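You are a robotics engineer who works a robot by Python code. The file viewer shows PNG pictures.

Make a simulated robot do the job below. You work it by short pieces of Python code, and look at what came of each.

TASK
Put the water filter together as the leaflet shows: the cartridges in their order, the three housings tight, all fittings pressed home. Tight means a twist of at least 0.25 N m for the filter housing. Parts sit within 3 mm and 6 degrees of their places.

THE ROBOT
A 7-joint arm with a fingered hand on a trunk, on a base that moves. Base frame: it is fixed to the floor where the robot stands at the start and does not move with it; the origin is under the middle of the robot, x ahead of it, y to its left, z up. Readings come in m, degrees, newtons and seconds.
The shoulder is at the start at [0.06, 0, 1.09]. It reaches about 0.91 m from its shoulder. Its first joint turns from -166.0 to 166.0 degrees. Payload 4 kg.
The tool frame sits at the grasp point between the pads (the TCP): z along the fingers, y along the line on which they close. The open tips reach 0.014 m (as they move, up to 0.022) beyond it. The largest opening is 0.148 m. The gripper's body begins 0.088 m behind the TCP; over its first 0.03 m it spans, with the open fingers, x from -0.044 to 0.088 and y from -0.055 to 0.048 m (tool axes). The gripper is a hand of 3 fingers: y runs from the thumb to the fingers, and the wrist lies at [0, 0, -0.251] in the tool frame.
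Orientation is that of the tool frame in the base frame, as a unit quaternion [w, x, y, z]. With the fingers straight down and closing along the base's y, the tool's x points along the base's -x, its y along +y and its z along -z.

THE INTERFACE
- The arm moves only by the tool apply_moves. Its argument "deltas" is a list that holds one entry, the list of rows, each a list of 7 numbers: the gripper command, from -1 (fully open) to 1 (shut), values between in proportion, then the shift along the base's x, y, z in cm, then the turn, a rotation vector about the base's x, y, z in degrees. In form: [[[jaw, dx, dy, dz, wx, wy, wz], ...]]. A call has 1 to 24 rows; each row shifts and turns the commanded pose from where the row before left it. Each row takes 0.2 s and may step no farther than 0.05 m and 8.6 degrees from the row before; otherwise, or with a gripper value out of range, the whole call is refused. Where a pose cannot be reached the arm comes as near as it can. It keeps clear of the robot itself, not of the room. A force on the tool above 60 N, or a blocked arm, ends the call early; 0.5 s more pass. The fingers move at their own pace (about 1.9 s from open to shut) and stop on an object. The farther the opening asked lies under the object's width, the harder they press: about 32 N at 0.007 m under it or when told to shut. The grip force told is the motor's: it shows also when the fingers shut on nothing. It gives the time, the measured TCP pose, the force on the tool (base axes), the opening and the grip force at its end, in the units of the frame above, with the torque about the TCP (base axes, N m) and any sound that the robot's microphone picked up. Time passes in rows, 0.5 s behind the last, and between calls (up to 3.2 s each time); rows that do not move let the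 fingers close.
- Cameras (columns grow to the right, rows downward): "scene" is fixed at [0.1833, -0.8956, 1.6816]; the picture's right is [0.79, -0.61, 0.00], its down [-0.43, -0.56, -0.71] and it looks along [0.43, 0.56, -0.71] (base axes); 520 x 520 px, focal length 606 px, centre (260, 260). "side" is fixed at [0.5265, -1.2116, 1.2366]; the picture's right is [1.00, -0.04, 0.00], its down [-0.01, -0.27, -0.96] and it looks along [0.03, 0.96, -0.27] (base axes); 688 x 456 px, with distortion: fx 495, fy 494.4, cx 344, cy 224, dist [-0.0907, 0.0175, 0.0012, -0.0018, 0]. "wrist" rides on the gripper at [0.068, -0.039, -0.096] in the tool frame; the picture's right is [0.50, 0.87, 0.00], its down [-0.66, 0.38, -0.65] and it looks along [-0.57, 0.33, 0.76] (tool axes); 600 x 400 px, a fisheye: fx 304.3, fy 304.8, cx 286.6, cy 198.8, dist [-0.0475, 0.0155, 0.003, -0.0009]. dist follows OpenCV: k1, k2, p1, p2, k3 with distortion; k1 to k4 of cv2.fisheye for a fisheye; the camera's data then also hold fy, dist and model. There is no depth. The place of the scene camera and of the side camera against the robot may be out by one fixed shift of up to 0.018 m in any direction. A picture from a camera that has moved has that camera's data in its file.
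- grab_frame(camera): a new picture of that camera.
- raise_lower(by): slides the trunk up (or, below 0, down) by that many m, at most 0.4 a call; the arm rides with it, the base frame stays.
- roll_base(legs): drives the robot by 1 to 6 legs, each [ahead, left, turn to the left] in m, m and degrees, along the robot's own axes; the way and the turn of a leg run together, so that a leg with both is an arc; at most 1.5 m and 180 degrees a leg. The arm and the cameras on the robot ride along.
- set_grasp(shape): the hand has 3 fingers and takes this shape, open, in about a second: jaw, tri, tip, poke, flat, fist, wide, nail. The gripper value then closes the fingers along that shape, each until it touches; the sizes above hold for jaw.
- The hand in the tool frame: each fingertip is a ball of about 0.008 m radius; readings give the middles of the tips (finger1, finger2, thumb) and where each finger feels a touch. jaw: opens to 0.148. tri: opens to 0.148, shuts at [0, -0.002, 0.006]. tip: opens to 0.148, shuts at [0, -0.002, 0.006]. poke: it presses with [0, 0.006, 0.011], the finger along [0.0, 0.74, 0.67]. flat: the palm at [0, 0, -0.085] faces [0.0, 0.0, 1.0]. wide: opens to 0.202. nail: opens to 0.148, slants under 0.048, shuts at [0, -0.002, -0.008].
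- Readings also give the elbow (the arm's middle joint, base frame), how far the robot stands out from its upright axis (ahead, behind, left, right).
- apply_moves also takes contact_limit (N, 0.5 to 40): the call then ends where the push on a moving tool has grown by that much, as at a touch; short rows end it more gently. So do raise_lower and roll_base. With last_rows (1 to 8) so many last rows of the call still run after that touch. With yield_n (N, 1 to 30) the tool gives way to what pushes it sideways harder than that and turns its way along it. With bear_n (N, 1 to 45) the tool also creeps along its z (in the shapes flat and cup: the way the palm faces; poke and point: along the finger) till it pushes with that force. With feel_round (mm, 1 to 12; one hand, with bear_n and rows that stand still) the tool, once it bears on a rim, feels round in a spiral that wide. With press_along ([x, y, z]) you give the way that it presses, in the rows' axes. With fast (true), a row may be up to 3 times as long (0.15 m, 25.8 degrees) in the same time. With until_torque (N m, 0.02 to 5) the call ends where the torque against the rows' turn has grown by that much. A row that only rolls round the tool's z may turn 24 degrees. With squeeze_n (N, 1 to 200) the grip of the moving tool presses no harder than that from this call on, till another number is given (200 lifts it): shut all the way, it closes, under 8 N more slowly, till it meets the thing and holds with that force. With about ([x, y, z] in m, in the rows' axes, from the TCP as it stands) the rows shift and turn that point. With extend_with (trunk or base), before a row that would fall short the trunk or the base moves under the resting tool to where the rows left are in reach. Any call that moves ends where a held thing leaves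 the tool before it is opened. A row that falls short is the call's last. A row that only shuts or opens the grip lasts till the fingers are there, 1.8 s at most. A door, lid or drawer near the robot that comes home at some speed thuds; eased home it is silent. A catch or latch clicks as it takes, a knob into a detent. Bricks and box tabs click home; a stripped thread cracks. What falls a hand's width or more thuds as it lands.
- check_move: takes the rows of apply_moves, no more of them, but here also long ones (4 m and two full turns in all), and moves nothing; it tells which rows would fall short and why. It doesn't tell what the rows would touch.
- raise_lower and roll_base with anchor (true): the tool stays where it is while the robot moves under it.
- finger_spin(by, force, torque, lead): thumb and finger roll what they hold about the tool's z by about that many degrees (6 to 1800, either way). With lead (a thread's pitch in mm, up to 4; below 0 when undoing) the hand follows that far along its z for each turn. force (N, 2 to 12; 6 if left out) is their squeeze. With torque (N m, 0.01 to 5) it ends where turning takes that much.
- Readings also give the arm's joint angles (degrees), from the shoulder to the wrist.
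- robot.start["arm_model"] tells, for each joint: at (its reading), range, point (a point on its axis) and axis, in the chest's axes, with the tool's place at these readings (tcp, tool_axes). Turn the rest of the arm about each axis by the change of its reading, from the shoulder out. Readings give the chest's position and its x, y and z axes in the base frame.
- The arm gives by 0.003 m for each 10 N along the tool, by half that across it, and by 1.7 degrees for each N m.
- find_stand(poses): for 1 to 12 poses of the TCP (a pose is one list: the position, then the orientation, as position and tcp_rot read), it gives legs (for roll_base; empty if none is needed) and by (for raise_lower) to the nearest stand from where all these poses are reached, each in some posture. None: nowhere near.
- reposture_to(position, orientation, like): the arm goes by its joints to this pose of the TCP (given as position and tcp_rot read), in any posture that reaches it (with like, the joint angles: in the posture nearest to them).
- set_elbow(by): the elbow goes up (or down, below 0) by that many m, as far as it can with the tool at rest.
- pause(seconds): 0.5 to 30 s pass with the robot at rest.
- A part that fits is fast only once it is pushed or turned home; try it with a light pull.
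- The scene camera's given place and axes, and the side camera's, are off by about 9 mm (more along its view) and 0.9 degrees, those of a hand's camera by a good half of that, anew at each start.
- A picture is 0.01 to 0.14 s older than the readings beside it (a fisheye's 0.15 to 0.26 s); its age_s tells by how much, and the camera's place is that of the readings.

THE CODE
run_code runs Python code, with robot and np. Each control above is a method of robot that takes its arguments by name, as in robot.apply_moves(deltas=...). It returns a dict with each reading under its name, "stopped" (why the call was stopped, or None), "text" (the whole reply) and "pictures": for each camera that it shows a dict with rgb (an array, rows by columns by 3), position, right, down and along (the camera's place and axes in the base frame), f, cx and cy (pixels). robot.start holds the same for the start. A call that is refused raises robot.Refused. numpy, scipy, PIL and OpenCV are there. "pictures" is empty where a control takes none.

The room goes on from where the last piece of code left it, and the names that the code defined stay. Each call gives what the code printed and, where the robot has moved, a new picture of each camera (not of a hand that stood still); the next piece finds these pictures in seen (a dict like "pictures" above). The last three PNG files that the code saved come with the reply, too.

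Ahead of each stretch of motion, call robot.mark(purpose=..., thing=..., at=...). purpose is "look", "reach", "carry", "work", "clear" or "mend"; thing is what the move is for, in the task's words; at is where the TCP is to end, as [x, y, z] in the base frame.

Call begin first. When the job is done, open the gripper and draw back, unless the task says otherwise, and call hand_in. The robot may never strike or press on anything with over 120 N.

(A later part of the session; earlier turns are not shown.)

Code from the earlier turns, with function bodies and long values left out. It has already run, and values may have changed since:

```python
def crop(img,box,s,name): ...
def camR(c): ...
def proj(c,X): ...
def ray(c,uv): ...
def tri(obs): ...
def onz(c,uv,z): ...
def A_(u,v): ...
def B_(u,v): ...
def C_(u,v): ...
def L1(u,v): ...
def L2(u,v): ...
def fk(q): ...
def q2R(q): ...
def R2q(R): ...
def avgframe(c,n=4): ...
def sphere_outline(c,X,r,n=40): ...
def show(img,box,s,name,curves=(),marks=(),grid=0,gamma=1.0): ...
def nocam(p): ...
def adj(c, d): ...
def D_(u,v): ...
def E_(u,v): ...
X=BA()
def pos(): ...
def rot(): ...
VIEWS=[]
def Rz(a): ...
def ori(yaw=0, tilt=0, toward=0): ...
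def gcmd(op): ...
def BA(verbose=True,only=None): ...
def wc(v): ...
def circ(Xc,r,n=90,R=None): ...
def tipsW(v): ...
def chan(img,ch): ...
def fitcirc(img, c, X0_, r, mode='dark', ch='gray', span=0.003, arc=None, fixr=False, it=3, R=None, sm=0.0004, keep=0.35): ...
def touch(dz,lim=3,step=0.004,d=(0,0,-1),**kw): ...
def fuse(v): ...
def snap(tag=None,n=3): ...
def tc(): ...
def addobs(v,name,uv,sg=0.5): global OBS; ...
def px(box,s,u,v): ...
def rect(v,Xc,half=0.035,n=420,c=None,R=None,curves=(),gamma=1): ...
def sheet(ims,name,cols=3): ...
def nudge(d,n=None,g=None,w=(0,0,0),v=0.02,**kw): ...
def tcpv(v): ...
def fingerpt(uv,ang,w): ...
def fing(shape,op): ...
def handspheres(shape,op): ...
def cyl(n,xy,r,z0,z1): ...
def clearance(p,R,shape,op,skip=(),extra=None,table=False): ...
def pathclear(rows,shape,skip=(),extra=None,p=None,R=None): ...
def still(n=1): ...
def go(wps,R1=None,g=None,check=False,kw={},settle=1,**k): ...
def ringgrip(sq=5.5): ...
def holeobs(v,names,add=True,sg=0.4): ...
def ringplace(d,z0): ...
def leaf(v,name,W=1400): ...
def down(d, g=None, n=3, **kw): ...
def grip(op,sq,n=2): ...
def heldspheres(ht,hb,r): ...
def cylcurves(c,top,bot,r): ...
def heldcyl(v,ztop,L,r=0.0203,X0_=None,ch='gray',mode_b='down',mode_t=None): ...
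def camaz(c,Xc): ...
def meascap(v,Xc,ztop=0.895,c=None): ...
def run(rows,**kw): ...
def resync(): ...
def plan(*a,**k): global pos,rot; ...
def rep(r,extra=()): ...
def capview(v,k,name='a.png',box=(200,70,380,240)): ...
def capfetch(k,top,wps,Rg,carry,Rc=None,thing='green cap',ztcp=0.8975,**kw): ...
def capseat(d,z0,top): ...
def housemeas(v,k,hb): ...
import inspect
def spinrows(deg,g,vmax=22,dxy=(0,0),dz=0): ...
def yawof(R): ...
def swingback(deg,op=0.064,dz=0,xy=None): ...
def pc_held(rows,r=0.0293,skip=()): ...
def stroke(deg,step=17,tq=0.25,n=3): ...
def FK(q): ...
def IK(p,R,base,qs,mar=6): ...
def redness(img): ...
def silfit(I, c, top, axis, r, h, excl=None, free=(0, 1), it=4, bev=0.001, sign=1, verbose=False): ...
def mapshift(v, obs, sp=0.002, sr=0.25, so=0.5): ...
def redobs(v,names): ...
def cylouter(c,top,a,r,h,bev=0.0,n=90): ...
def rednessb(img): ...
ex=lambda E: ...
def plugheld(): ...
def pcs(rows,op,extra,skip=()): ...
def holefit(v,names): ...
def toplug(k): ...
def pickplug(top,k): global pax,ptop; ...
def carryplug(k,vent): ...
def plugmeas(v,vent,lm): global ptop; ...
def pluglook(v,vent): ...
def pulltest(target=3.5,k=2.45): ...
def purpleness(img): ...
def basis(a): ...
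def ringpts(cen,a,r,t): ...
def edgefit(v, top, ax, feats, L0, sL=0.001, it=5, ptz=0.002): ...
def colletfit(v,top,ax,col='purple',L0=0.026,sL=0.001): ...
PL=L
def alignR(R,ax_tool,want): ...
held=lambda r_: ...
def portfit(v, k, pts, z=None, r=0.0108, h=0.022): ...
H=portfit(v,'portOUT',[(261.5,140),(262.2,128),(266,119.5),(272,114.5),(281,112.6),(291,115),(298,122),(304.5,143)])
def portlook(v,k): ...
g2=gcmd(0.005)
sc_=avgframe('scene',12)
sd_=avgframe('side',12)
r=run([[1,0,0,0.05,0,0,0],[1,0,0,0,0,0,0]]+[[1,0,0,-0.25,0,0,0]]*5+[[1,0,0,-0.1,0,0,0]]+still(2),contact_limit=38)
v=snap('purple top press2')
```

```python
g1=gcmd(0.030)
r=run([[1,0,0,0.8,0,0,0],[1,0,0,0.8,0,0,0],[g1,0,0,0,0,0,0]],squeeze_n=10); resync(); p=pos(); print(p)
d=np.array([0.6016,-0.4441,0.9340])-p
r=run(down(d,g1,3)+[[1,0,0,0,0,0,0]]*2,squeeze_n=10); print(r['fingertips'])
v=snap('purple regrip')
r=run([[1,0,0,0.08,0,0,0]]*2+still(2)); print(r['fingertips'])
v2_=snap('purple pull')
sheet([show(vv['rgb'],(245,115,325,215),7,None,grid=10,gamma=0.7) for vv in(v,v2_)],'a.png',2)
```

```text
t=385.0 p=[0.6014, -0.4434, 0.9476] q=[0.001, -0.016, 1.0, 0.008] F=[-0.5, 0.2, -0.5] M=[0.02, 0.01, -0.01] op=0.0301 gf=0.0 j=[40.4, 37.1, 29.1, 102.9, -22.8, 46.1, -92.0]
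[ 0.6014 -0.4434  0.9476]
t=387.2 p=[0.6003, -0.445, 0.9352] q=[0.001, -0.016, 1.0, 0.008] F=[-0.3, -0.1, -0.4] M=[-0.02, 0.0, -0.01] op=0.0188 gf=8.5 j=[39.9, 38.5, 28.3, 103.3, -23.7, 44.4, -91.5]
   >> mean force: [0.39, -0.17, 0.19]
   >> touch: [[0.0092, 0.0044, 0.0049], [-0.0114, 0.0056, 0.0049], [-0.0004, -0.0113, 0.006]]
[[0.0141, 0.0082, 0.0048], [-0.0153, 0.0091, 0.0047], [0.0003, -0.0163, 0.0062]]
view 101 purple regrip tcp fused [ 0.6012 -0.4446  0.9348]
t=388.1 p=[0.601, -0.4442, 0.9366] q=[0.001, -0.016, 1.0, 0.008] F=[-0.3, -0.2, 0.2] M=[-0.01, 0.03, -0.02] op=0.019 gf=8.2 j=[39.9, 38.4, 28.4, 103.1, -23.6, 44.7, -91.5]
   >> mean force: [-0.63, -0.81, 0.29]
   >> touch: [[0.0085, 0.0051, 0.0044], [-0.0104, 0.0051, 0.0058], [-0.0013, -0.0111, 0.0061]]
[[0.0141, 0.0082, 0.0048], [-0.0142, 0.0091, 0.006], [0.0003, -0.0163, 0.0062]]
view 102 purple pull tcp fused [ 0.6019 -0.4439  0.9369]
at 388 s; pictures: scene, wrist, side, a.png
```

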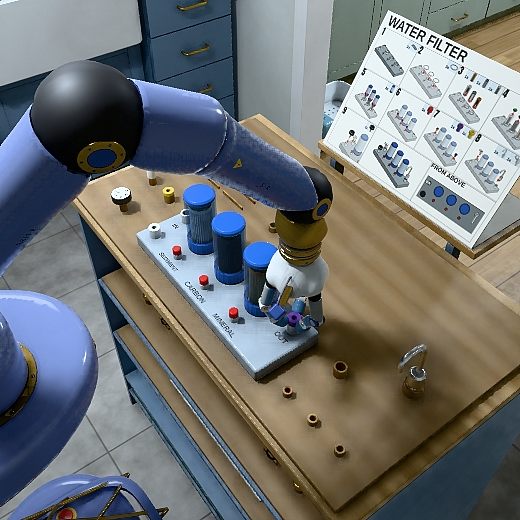

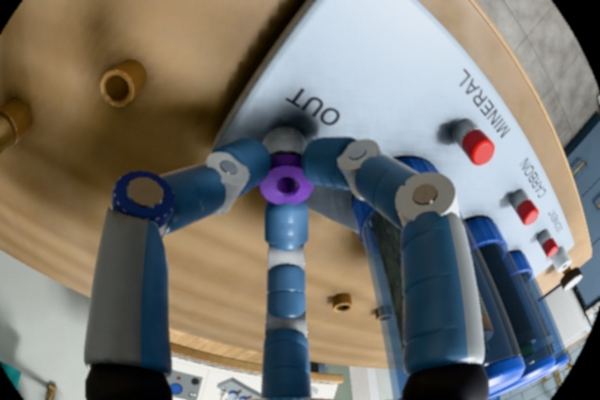

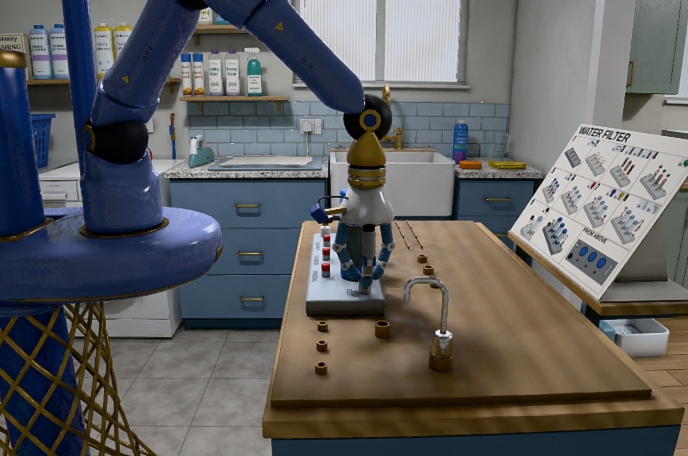

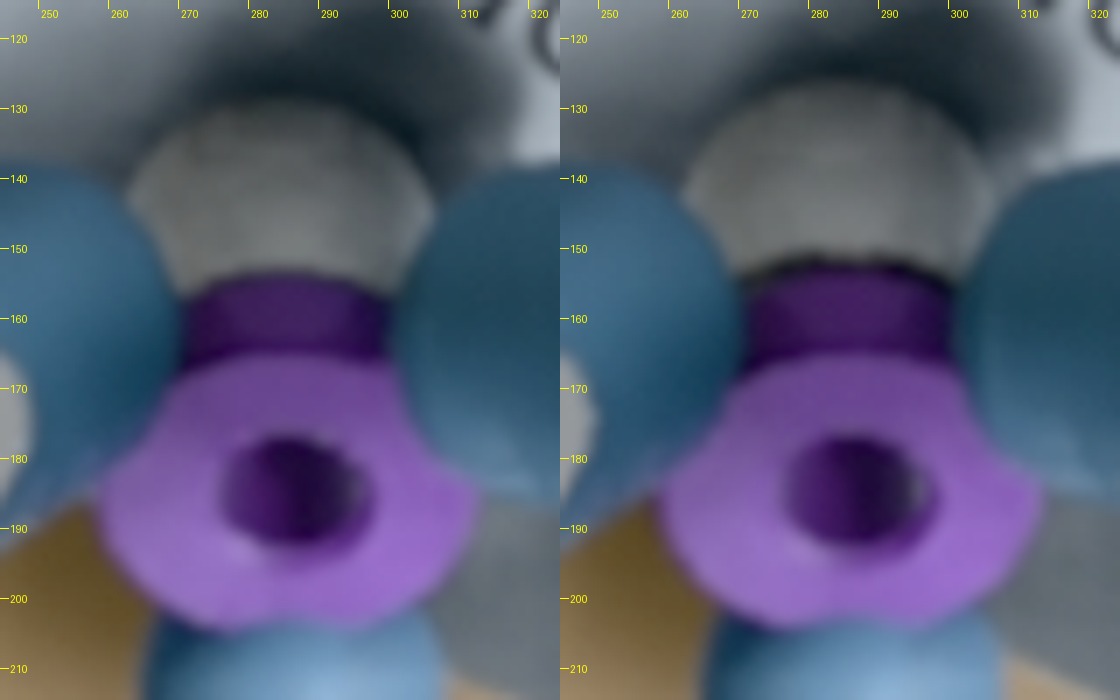

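```python
robot.mark(purpose='work',thing='purple collet',at=[0.6015,-0.444,0.931])
r=run([[1,0,0,z,0,0,0] for z in(0.4,0.7,0.7,0.35)]+still(1),squeeze_n=16); print(r['fingertips'])
v=snap('purple clear'); p,R=tcpv(v); c=wc(v)
tp,a,L,U=colletfit(v,p+R@np.array([-0.0005,0,0.002]),np.array([0,0,1.]),L0=PL,sL=0.0002); tip=tp-a*L; print(tip,H)
portlook(v,'portOUT')
```

```text
t=389.6 p=[0.6008, -0.445, 0.9589] q=[0.001, -0.016, 1.0, 0.008] F=[0.2, 0.3, 0.5] M=[-0.02, -0.03, 0.0] op=0.0191 gf=15.3 j=[40.9, 36.1, 29.6, 102.6, -22.1, 47.4, -92.7]
   >> touch: [[0.0088, 0.0052, 0.0044], [-0.0115, 0.0051, 0.0053], [-0.001, -0.0118, 0.0052]]
[[0.0131, 0.0079, 0.0052], [-0.0154, 0.0089, 0.0055], [0.0009, -0.0163, 0.0048]]
view 103 purple clear tcp fused [ 0.6013 -0.4447  0.9586]
top [ 0.6022 -0.4442  0.9575] axis [ 0.0028 -0.0324  0.9995] tilt [1.9 0.2] L 0.0256 res 0.5
[ 0.6021 -0.4433  0.9319] [ 0.6026 -0.4442  0.9245]
at 390 s; pictures: scene, wrist, side, a.png
```

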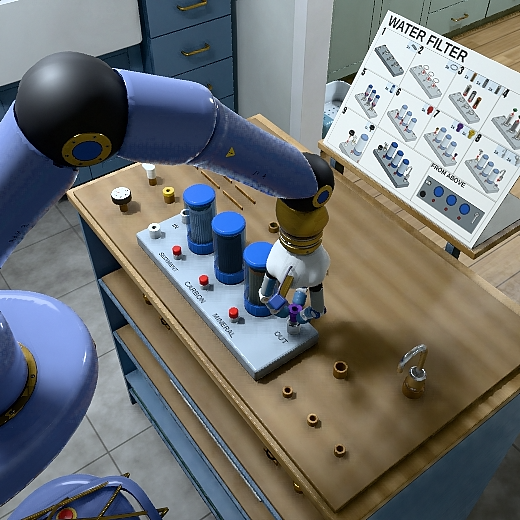

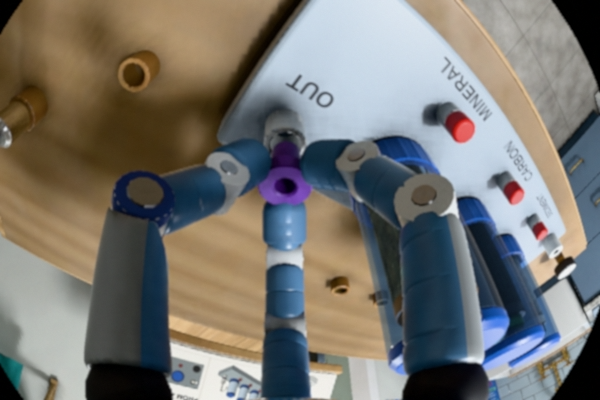

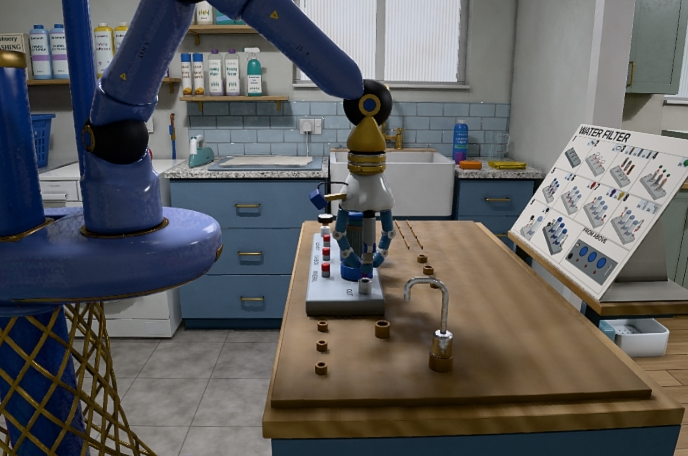

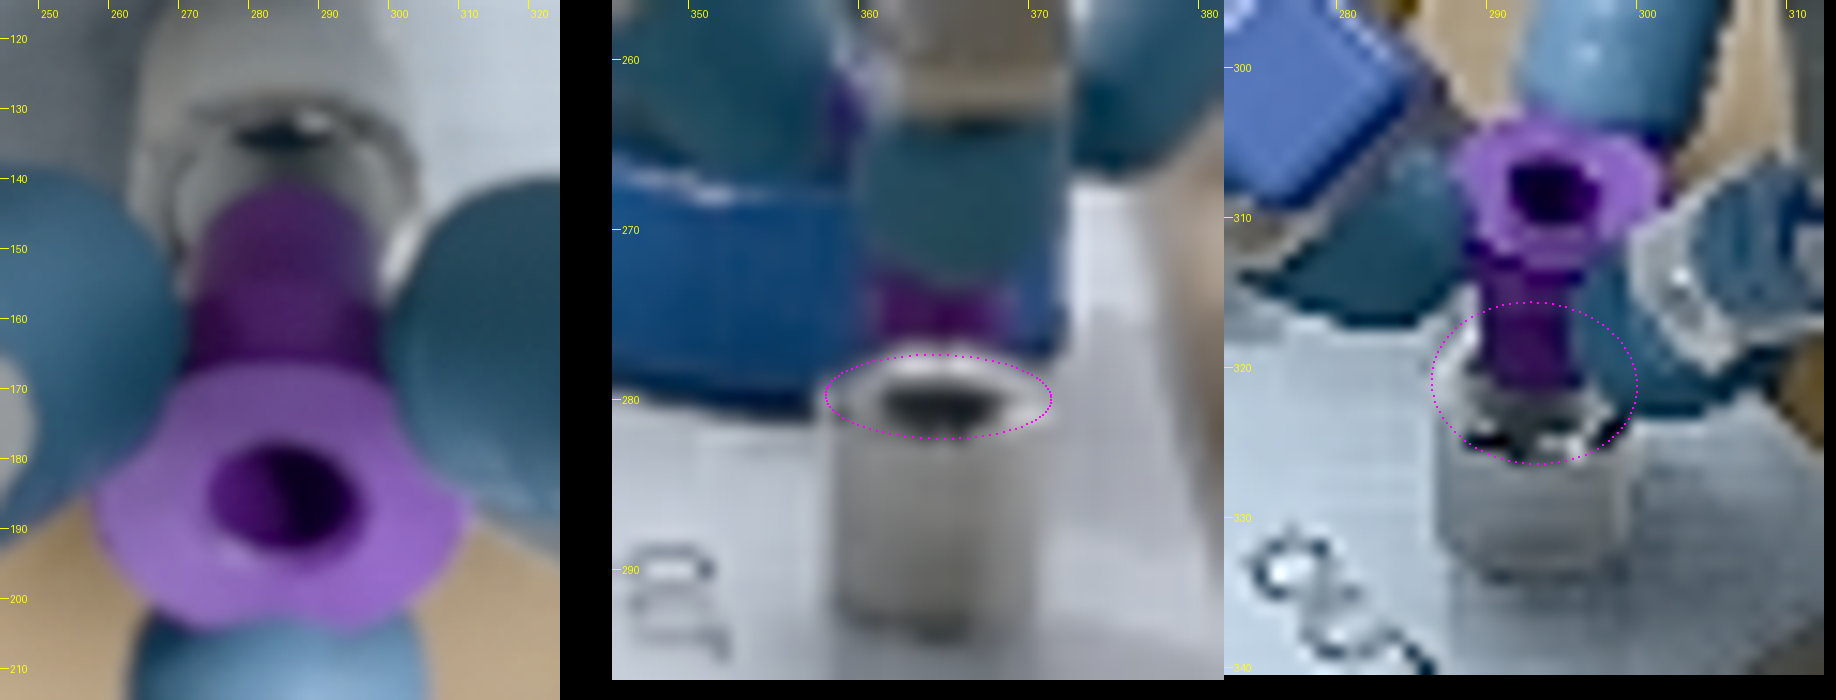

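```python
r=run([[1,0.03,-0.03,-0.25,-0.6,0,0]]+[[1,0,0,-0.33,0,0,0]]*8,contact_limit=5)
va=snap('purple seat2')
r=run([[1,0,0,-0.15,0,0,0]]*4+still(2)); print(r['fingertips'])
vb=snap('purple press3')
sheet([show(vv['rgb'],(245,115,325,215),7,None,grid=10,gamma=0.7) for vv in(va,vb)],'a.png',2)
```

```text
t=392.1 p=[0.6012, -0.4449, 0.9346] q=[0.002, -0.016, 1.0, 0.0] F=[-0.7, -0.1, 2.1] M=[0.01, 0.0, 0.0] op=0.0197 gf=16.2 j=[39.1, 38.5, 27.7, 103.4, -24.3, 44.0, -90.7]
   >> touch: [[0.0084, 0.0045, 0.0051], [-0.011, 0.0047, 0.0058], [-0.0014, -0.0111, 0.0054]]
   >> stopped in row 9: the force on the tool changed by as much as was asked; the commanded pose now lies on the row's line, as far along as the tool got
view 104 purple seat2 tcp fused [ 0.6015 -0.4445  0.9342]
t=393.4 p=[0.6009, -0.4437, 0.9299] q=[0.002, -0.016, 1.0, 0.0] F=[-1.5, 0.3, 9.3] M=[-0.04, 0.03, -0.04] op=0.0188 gf=15.9 j=[38.9, 38.8, 27.4, 103.5, -24.6, 43.5, -90.5]
   >> mean force: [-1.68, 0.4, 9.14]
   >> touch: [[0.0088, 0.0055, 0.0048], [-0.0099, 0.005, 0.0044], [-0.0009, -0.0115, 0.0044]]
[[0.0105, 0.007, 0.003], [-0.0131, 0.0076, 0.0035], [0.0, -0.0143, 0.0051]]
view 105 purple press3 tcp fused [ 0.6009 -0.4435  0.9304]
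at 393 s; pictures: scene, wrist, side, a.png
```

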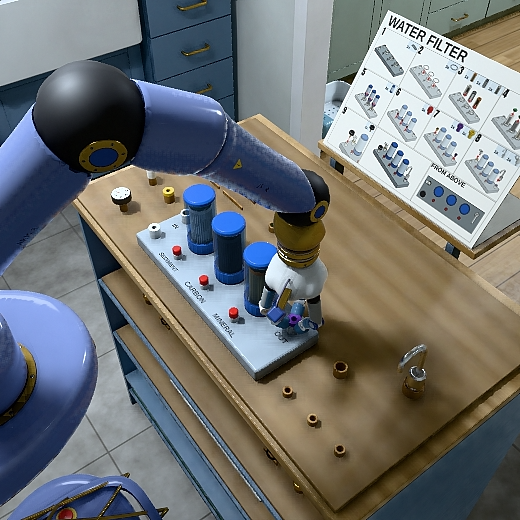

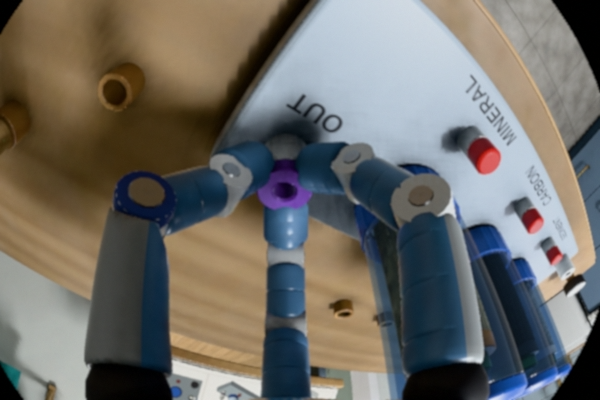

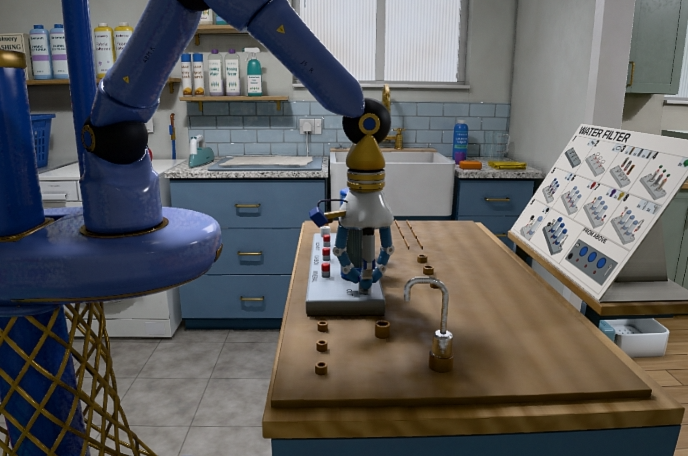

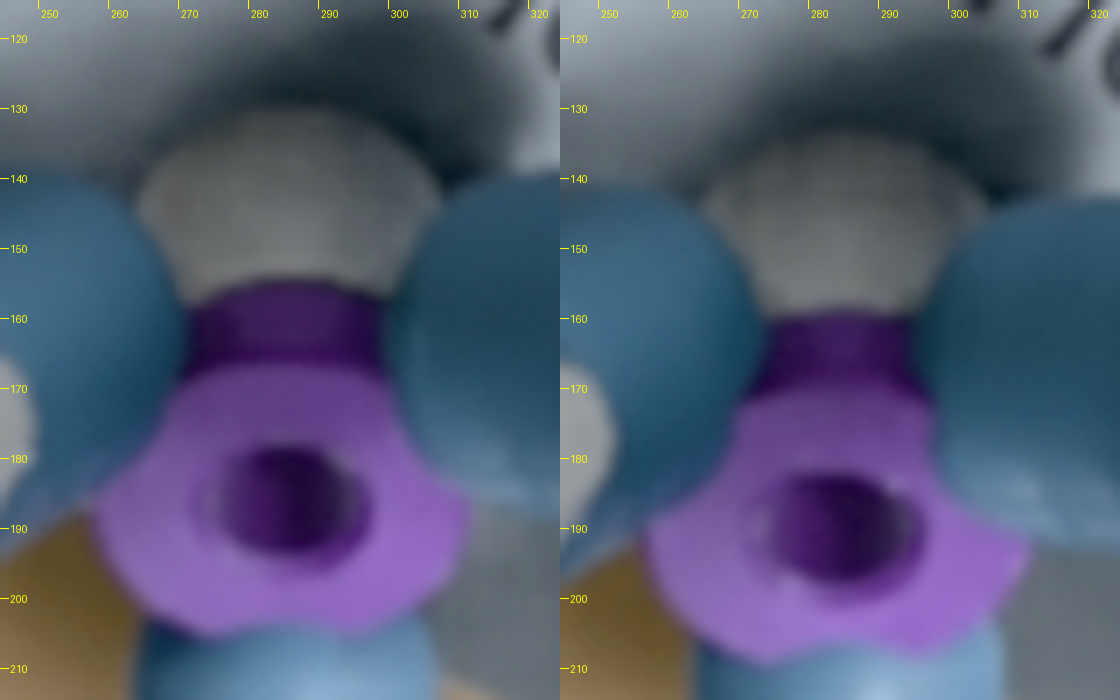

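```python
r=run([[1,0,0,-0.15,0,0,0]]*2+still(2))
r=run([[1,0,0,0.4,0,0,0],[1,0,0,0.3,0,0,0],[1,0,0,0.1,0,0,0]]+still(2)); print(r['fingertips'])
va=snap('purple ease')
show(va['rgb'],(245,115,325,215),7,'a.png',grid=10,gamma=0.7)
```

```text
t=394.3 p=[0.6, -0.4445, 0.9305] q=[0.003, -0.016, 1.0, 0.0] F=[-2.8, 1.7, 13.8] M=[0.02, 0.05, -0.01] op=0.0195 gf=15.9 j=[38.9, 39.0, 27.4, 103.5, -24.6, 43.4, -90.4]
   >> mean force: [-2.84, 1.46, 14.52]
   >> touch: [[0.0088, 0.0048, 0.0046], [-0.0103, 0.0059, 0.004], [-0.0011, -0.0108, 0.0052]]
t=395.5 p=[0.6021, -0.4447, 0.9311] q=[0.001, -0.016, 1.0, 0.001] F=[-1.4, 1.5, -1.1] M=[0.02, 0.02, -0.01] op=0.019 gf=16.4 j=[39.0, 38.7, 27.5, 103.4, -24.4, 43.9, -90.6]
   >> mean force: [-2.08, 1.63, -0.96]
   >> touch: [[0.0107, 0.0052, 0.0073], [-0.0094, 0.0057, 0.0041], [-0.0009, -0.0105, 0.0054]]
[[0.0111, 0.007, 0.0039], [-0.0118, 0.0082, 0.0043], [-0.0003, -0.0138, 0.0034]]
view 106 purple ease tcp fused [ 0.6016 -0.4444  0.9314]
at 396 s; pictures: scene, wrist, side, a.png
```

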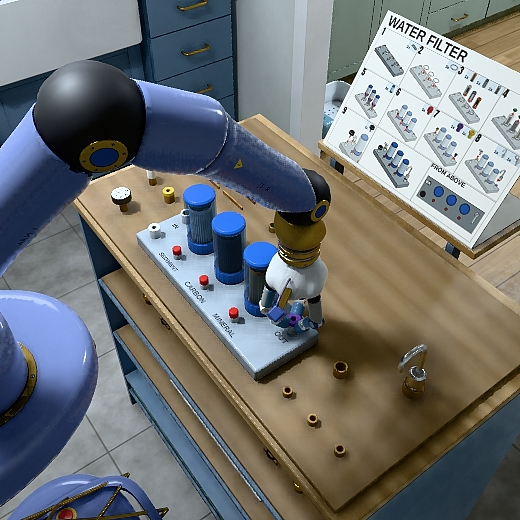

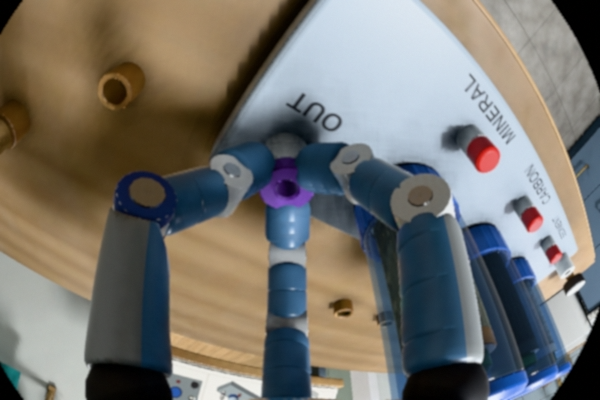

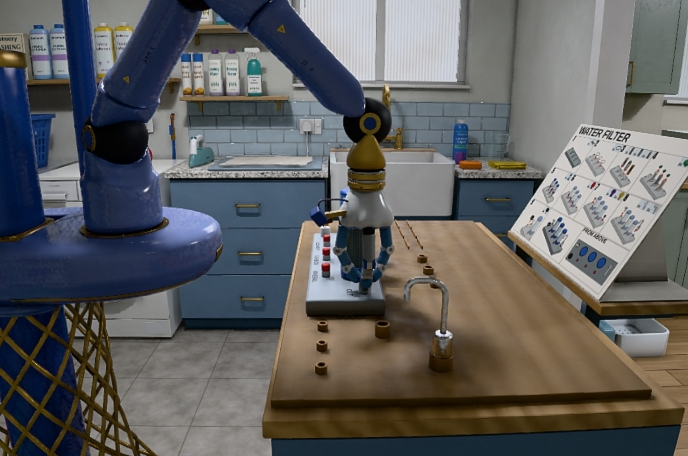

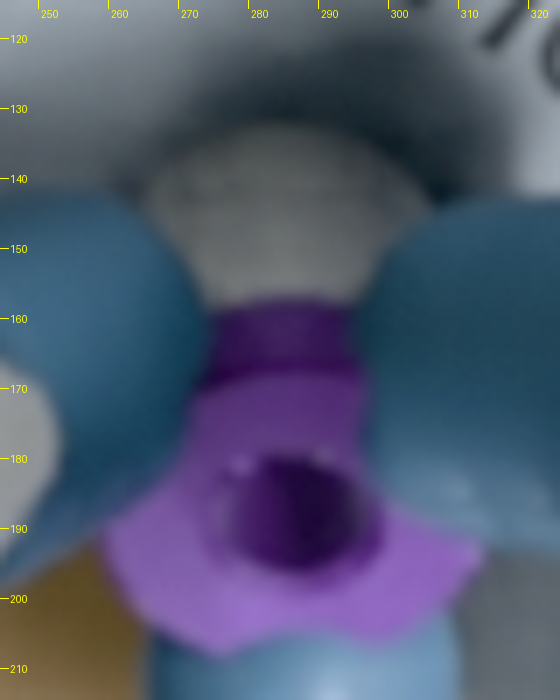

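```python
r=run([[1,-0.04,0.03,0.07,0,0,0],[1,0,0,0.06,0,0,0]]+still(2)); print(r['fingertips'])
vb=snap('purple pull2')
sheet([show(vv['rgb'],(245,115,325,215),7,None,grid=10,gamma=0.7) for vv in(va,vb)],'a.png',2)
```

```text
t=396.4 p=[0.5998, -0.4437, 0.9334] q=[0.001, -0.016, 1.0, 0.001] F=[-2.5, 0.5, -2.6] M=[0.02, 0.03, 0.01] op=0.0184 gf=16.4 j=[39.1, 38.5, 27.6, 103.6, -24.3, 43.9, -90.7]
   >> mean force: [-1.85, 0.6, -2.07]
   >> touch: [[0.0089, 0.0057, 0.0069], [-0.0103, 0.0056, 0.0043], [-0.0014, -0.0111, 0.0053]]
[[0.0104, 0.0063, 0.0046], [-0.0131, 0.008, 0.0037], [-0.0003, -0.0138, 0.0034]]
view 107 purple pull2 tcp fused [ 0.6003 -0.4438  0.9333]
at 396 s; pictures: scene, wrist, side, a.png
```

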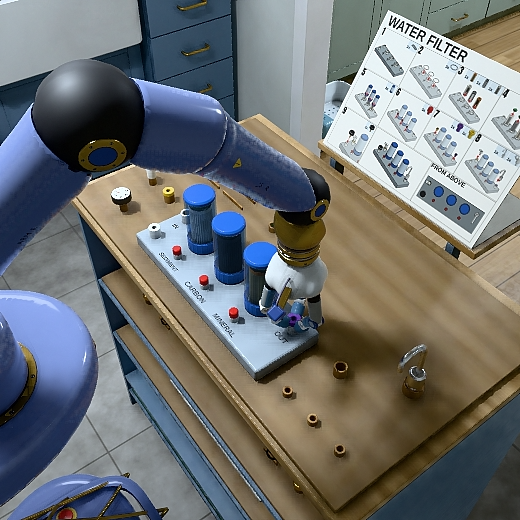

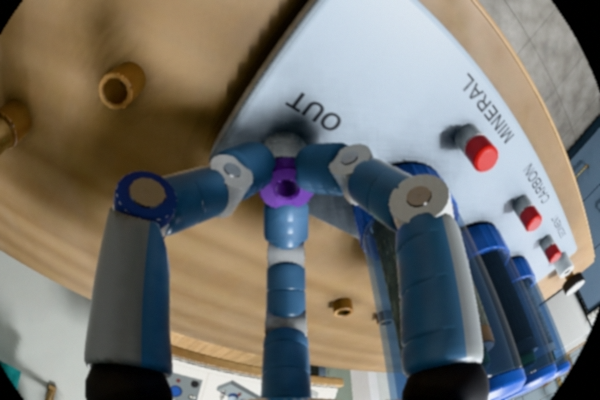

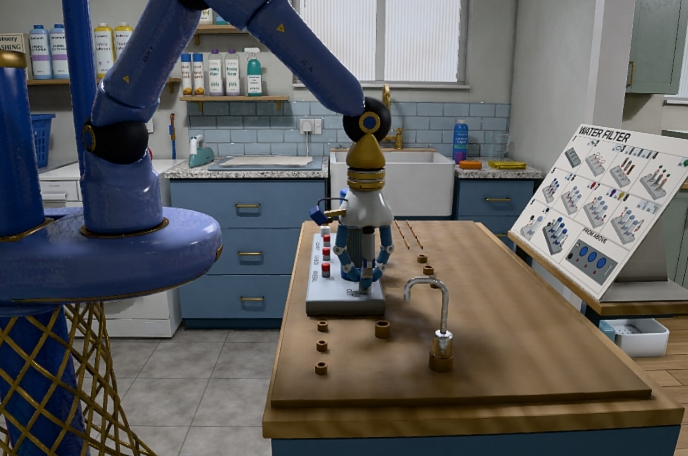

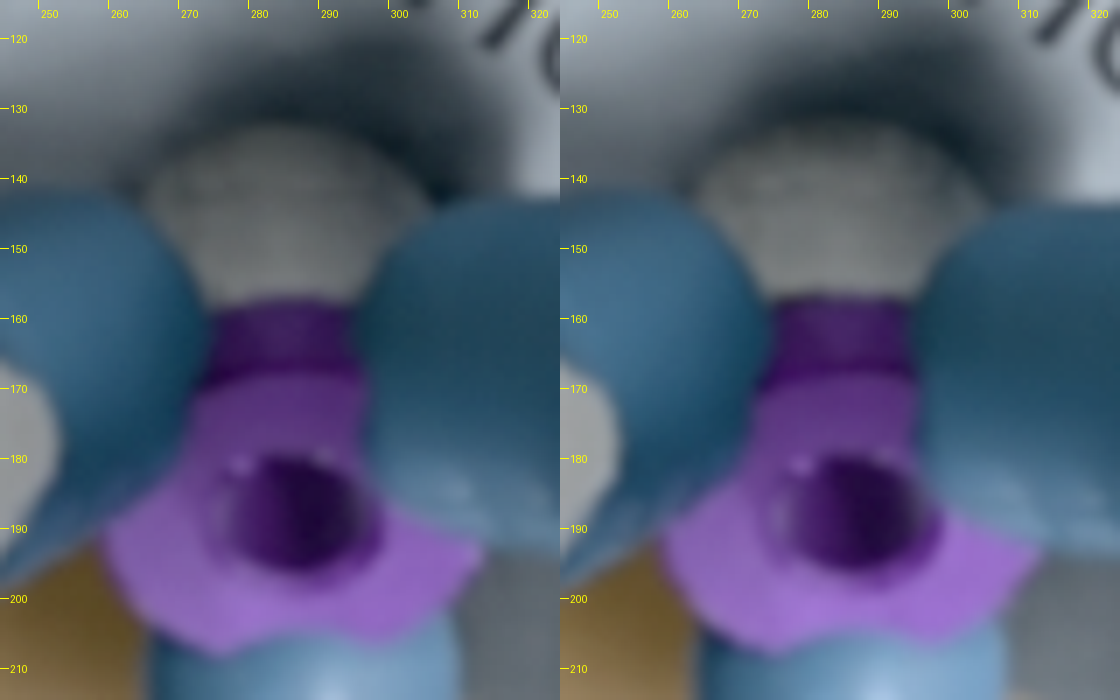

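```python
g1=gcmd(0.028)
r=run([[1,0,0,-0.25,0,0,0],[g1,0,0,0,0,0,0],[g1,0,0,0.9,0.5,0,0],[g1,0.03,0,0.9,0,0,0],[1,0,0,0,0,0,0]],squeeze_n=20); resync(); p=pos()
va=snap('purple before firm')
d=0.9465-0.0185-p[2]; n=8
r=run([[1,(0.6014-p[0])*100/2*(i<2),(-0.4437-p[1])*100/2*(i<2),d*100/n,0,0,0] for i in range(n)]+still(2)); print(r['fingertips'])
v=snap('purple firm'); portlook(v,'portOUT')
```

```text
t=399.6 p=[0.603, -0.4447, 0.9498] q=[0.001, -0.016, 1.0, 0.008] F=[-0.1, 0.0, -0.1] M=[-0.03, 0.0, -0.02] op=0.0 gf=19.7 j=[40.3, 37.2, 29.0, 102.4, -22.6, 46.5, -92.3]
view 108 purple before firm tcp fused [ 0.6033 -0.4447  0.9498]
t=402.0 p=[0.6003, -0.4456, 0.9451] q=[0.005, -0.017, 1.0, 0.006] F=[-1.2, -2.3, 44.4] M=[0.04, 0.11, -0.02] op=0.0 gf=19.5 j=[40.0, 37.7, 28.6, 103.0, -23.2, 45.0, -91.8]
   >> mean force: [-0.05, -1.78, 43.94]
[[0.0032, 0.0041, 0.0043], [-0.0032, 0.0025, 0.0057], [0.0, -0.0015, 0.004]]
view 109 purple firm tcp fused [ 0.6008 -0.4444  0.9448]
at 402 s; pictures: scene, wrist, side, a.png
```

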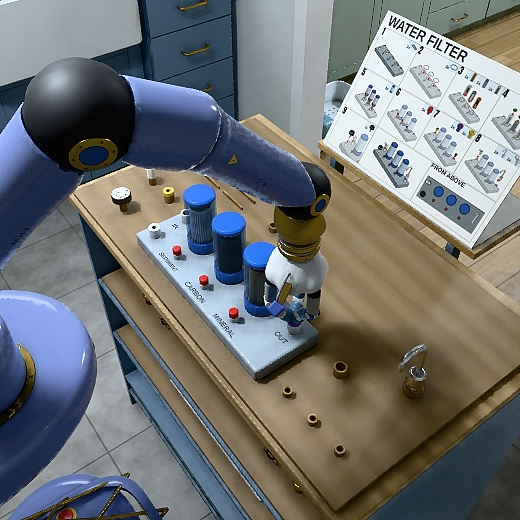

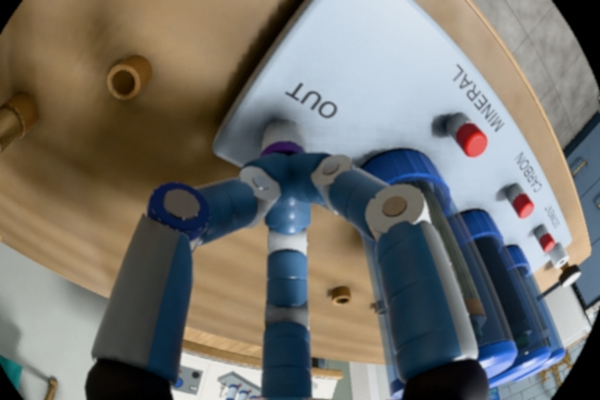

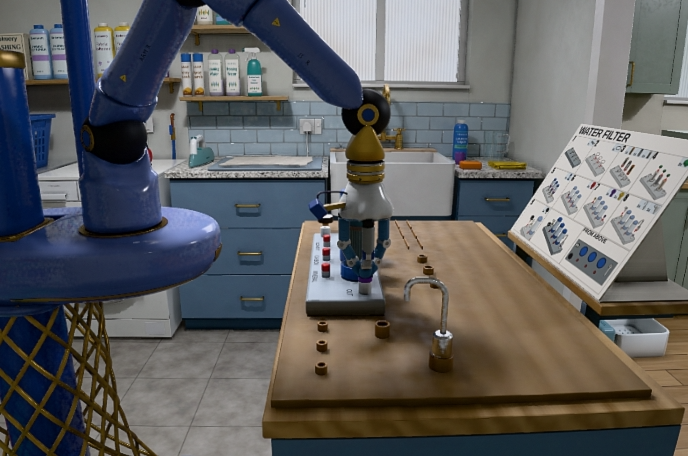

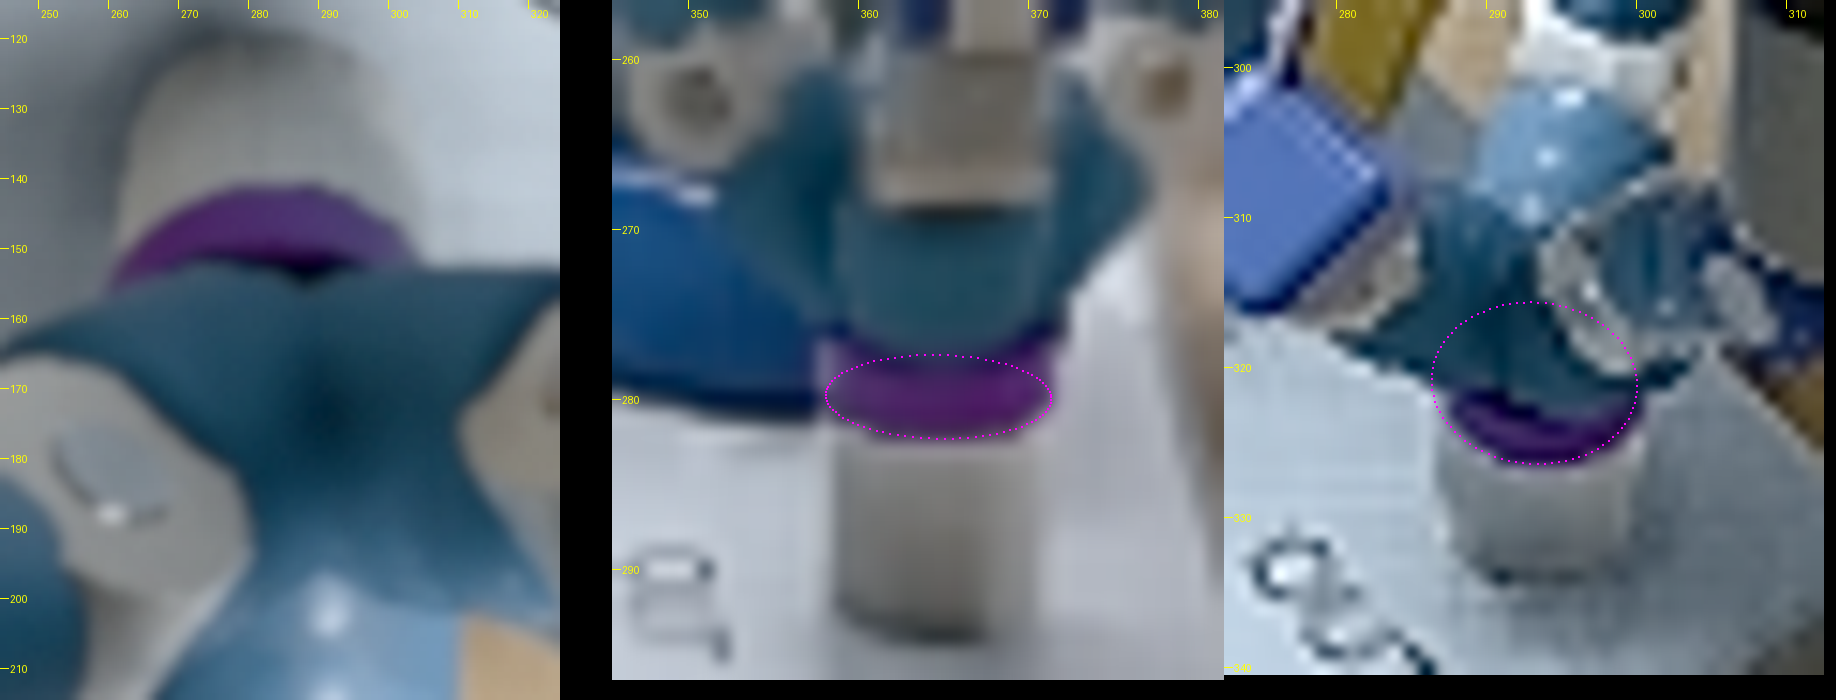

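```python
cyl('portOUT',X['portOUT'],0.011,0.902,0.933)
robot.mark(purpose='clear',thing='purple collet',at=[0.606,-0.45,1.0])
r=run([[1,0,0,1.0,0,0,0],[1,0,0,1.4,0,0,0]]); resync(); p=pos()
Rc=ori(-62,1,261)
hov=np.r_[X['yellow'][:2]+[0,-0.001],0.925]
rows=plan([p+[0.004,-0.006,0.05],[0.622,-0.44,1.06],[0.635,-0.36,1.075],[0.635,-0.14,1.075],[0.632,-0.03,1.03],hov+[0,0,0.03],hov],Rc,gcmd(0.036),gspan=(0.3,0.7),rspan=(0.25,0.8))
print(len(rows),pathclear(rows,'tip',skip=('portOUT',)),pathclear(rows,'tip',skip=('portOUT','yellow')))
print(robot.check_move(deltas=[rows])['text'])
```

```text
t=402.9 p=[0.6017, -0.4442, 0.9516] q=[0.001, -0.017, 1.0, 0.008] F=[0.3, 0.2, 0.3] M=[0.01, -0.02, 0.0] op=0.0 gf=19.8 j=[40.4, 36.7, 29.1, 102.7, -22.4, 46.6, -92.4]
18 (0.0138, 'yellow', 'f12', 17) (0.0213, 'elbow', 'f12', 17)
every row is in reach
fingertips at the last pose, as now bent (base frame): [[0.63, -0.004, 0.92], [0.632, -0.011, 0.921], [0.625, -0.01, 0.921]]
at 403 s; pictures: scene, wrist, side
```

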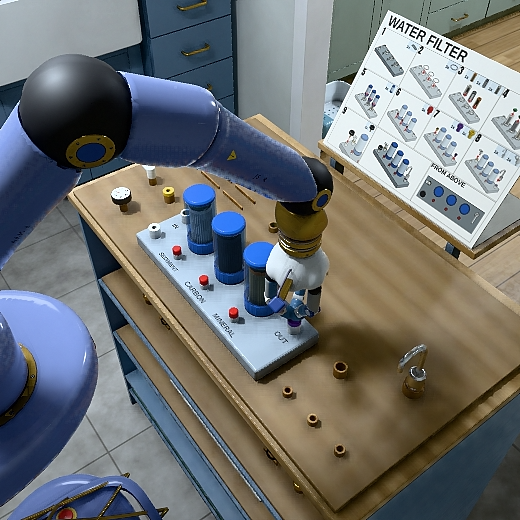

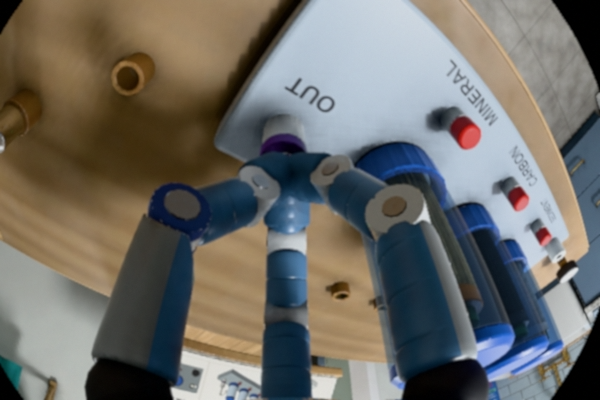

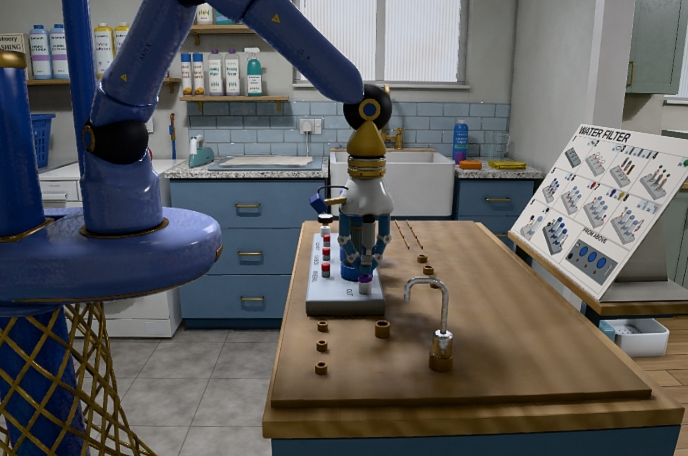

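```python
robot.mark(purpose='reach',thing='yellow collet',at=[0.63,-0.009,0.902])
r=run(rows+[[rows[-1][0],0,0,0,0,0,0]])
v=snap('yellow hover'); c=wc(v); p,R=tcpv(v)
def yellowness(img):
    I=img.astype(float); return (I[...,1]-I[...,2])/(I.sum(2)+30)
uv=proj(c,X['yellow'])[0].astype(int)
h=fitcirc(v['rgb'],c,X['yellow'],0.0046,'up',span=0.003); print(h[:3],h[0]-X['yellow'],p)
show(v['rgb'],(uv[0]-40,uv[1]-50,uv[0]+40,uv[1]+35),9,'a.png',[proj(c,circ(h[0],0.011)),proj(c,circ(h[0]-[0,0,0.008],0.011)),h[3]],grid=10)
```

```text
t=406.9 p=[0.6286, -0.0081, 0.9253] q=[0.002, 0.515, 0.857, -0.011] F=[0.4, -1.0, -0.2] M=[-0.02, -0.02, 0.01] op=0.0363 gf=0.0 j=[-19.7, 50.8, 20.5, 78.2, -20.1, 55.5, 17.1]
view 110 yellow hover tcp fused [ 0.6288 -0.008   0.9254]
(array([ 0.6295, -0.0081,  0.8993]), np.float64(0.00447485704499706), np.float64(0.09634079001187829)) [-0.0002  0.0002  0.    ] [ 0.6288 -0.008   0.9254]
at 407 s; pictures: scene, wrist, side, a.png
```

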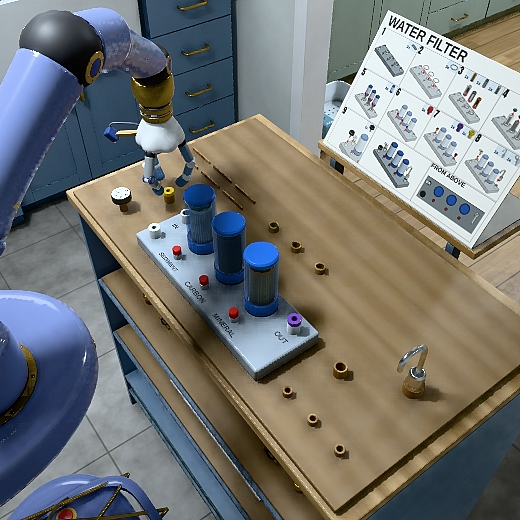

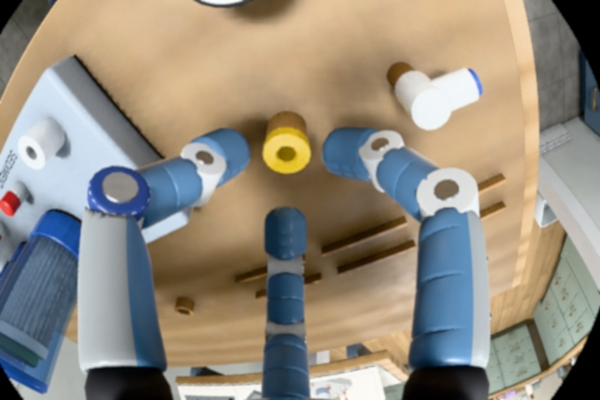

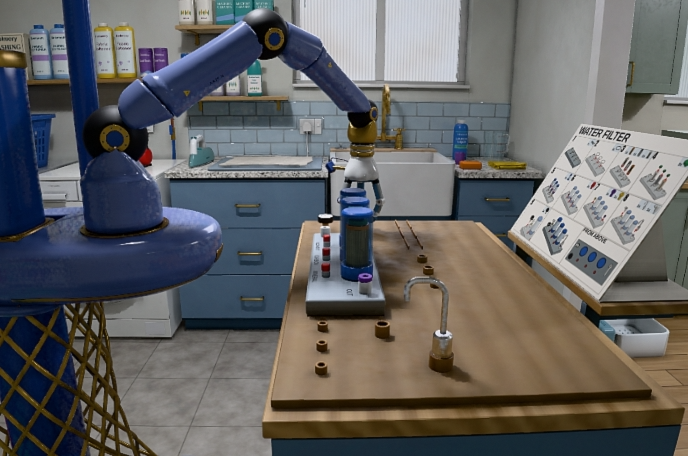

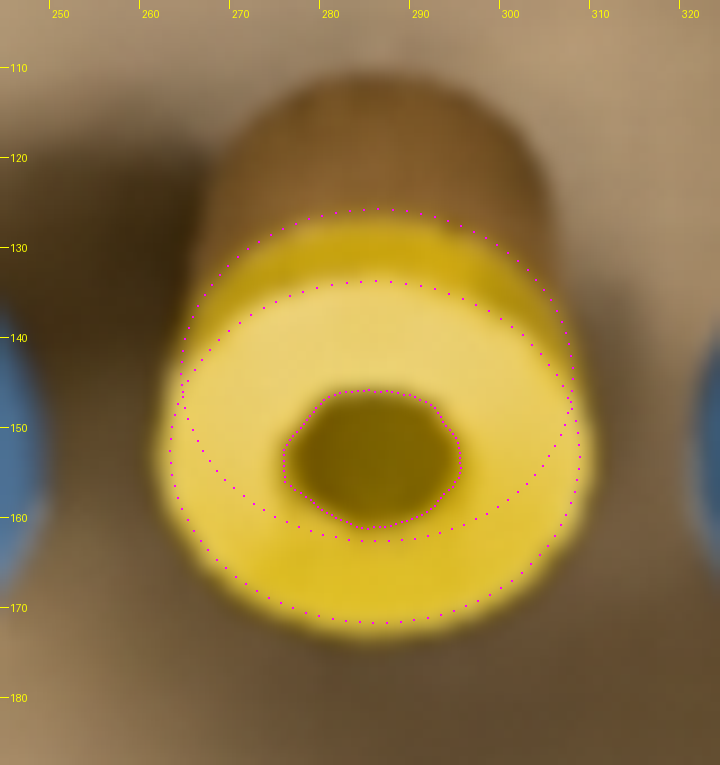

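```python
top=np.array([0.6292,-0.008,0.9003])
tgt=top+[0,0,-0.0033]-R[:,2]*0.0055
r=run(down(tgt-p,gcmd(0.030),3)+[[1,0,0,0,0,0,0]]*2,squeeze_n=15); print(r['fingertips'])
v=snap('yellow gripped'); p,R=tcpv(v); c=wc(v)
h=fitcirc(v['rgb'],c,top,0.0046,'up',span=0.003); print(h[:3],p)
show(v['rgb'],(240,120,330,220),8,'a.png',[proj(c,circ(h[0],0.011)),h[3]],grid=10)
```

```text
t=408.9 p=[0.6288, -0.0083, 0.9029] q=[0.002, 0.516, 0.857, -0.01] F=[2.9, -1.8, 0.8] M=[-0.03, 0.02, 0.02] op=0.0247 gf=15.5 j=[-20.1, 53.1, 19.8, 78.4, -20.7, 52.9, 17.5]
   >> mean force: [1.71, -0.72, -0.15]
   >> touch: [[0.0105, 0.0046, 0.0037], [-0.0083, 0.0047, 0.0052], [0.0007, -0.0128, 0.0046]]
[[0.0145, 0.0088, 0.0042], [-0.014, 0.008, 0.0039], [-0.0005, -0.0171, 0.0042]]
view 111 yellow gripped tcp fused [ 0.6291 -0.0088  0.9021]
(array([ 0.6289, -0.0094,  0.9003]), np.float64(0.004692015510964262), np.float64(0.0980565961553651)) [ 0.6291 -0.0088  0.9021]
at 409 s; pictures: scene, wrist, side, a.png
```

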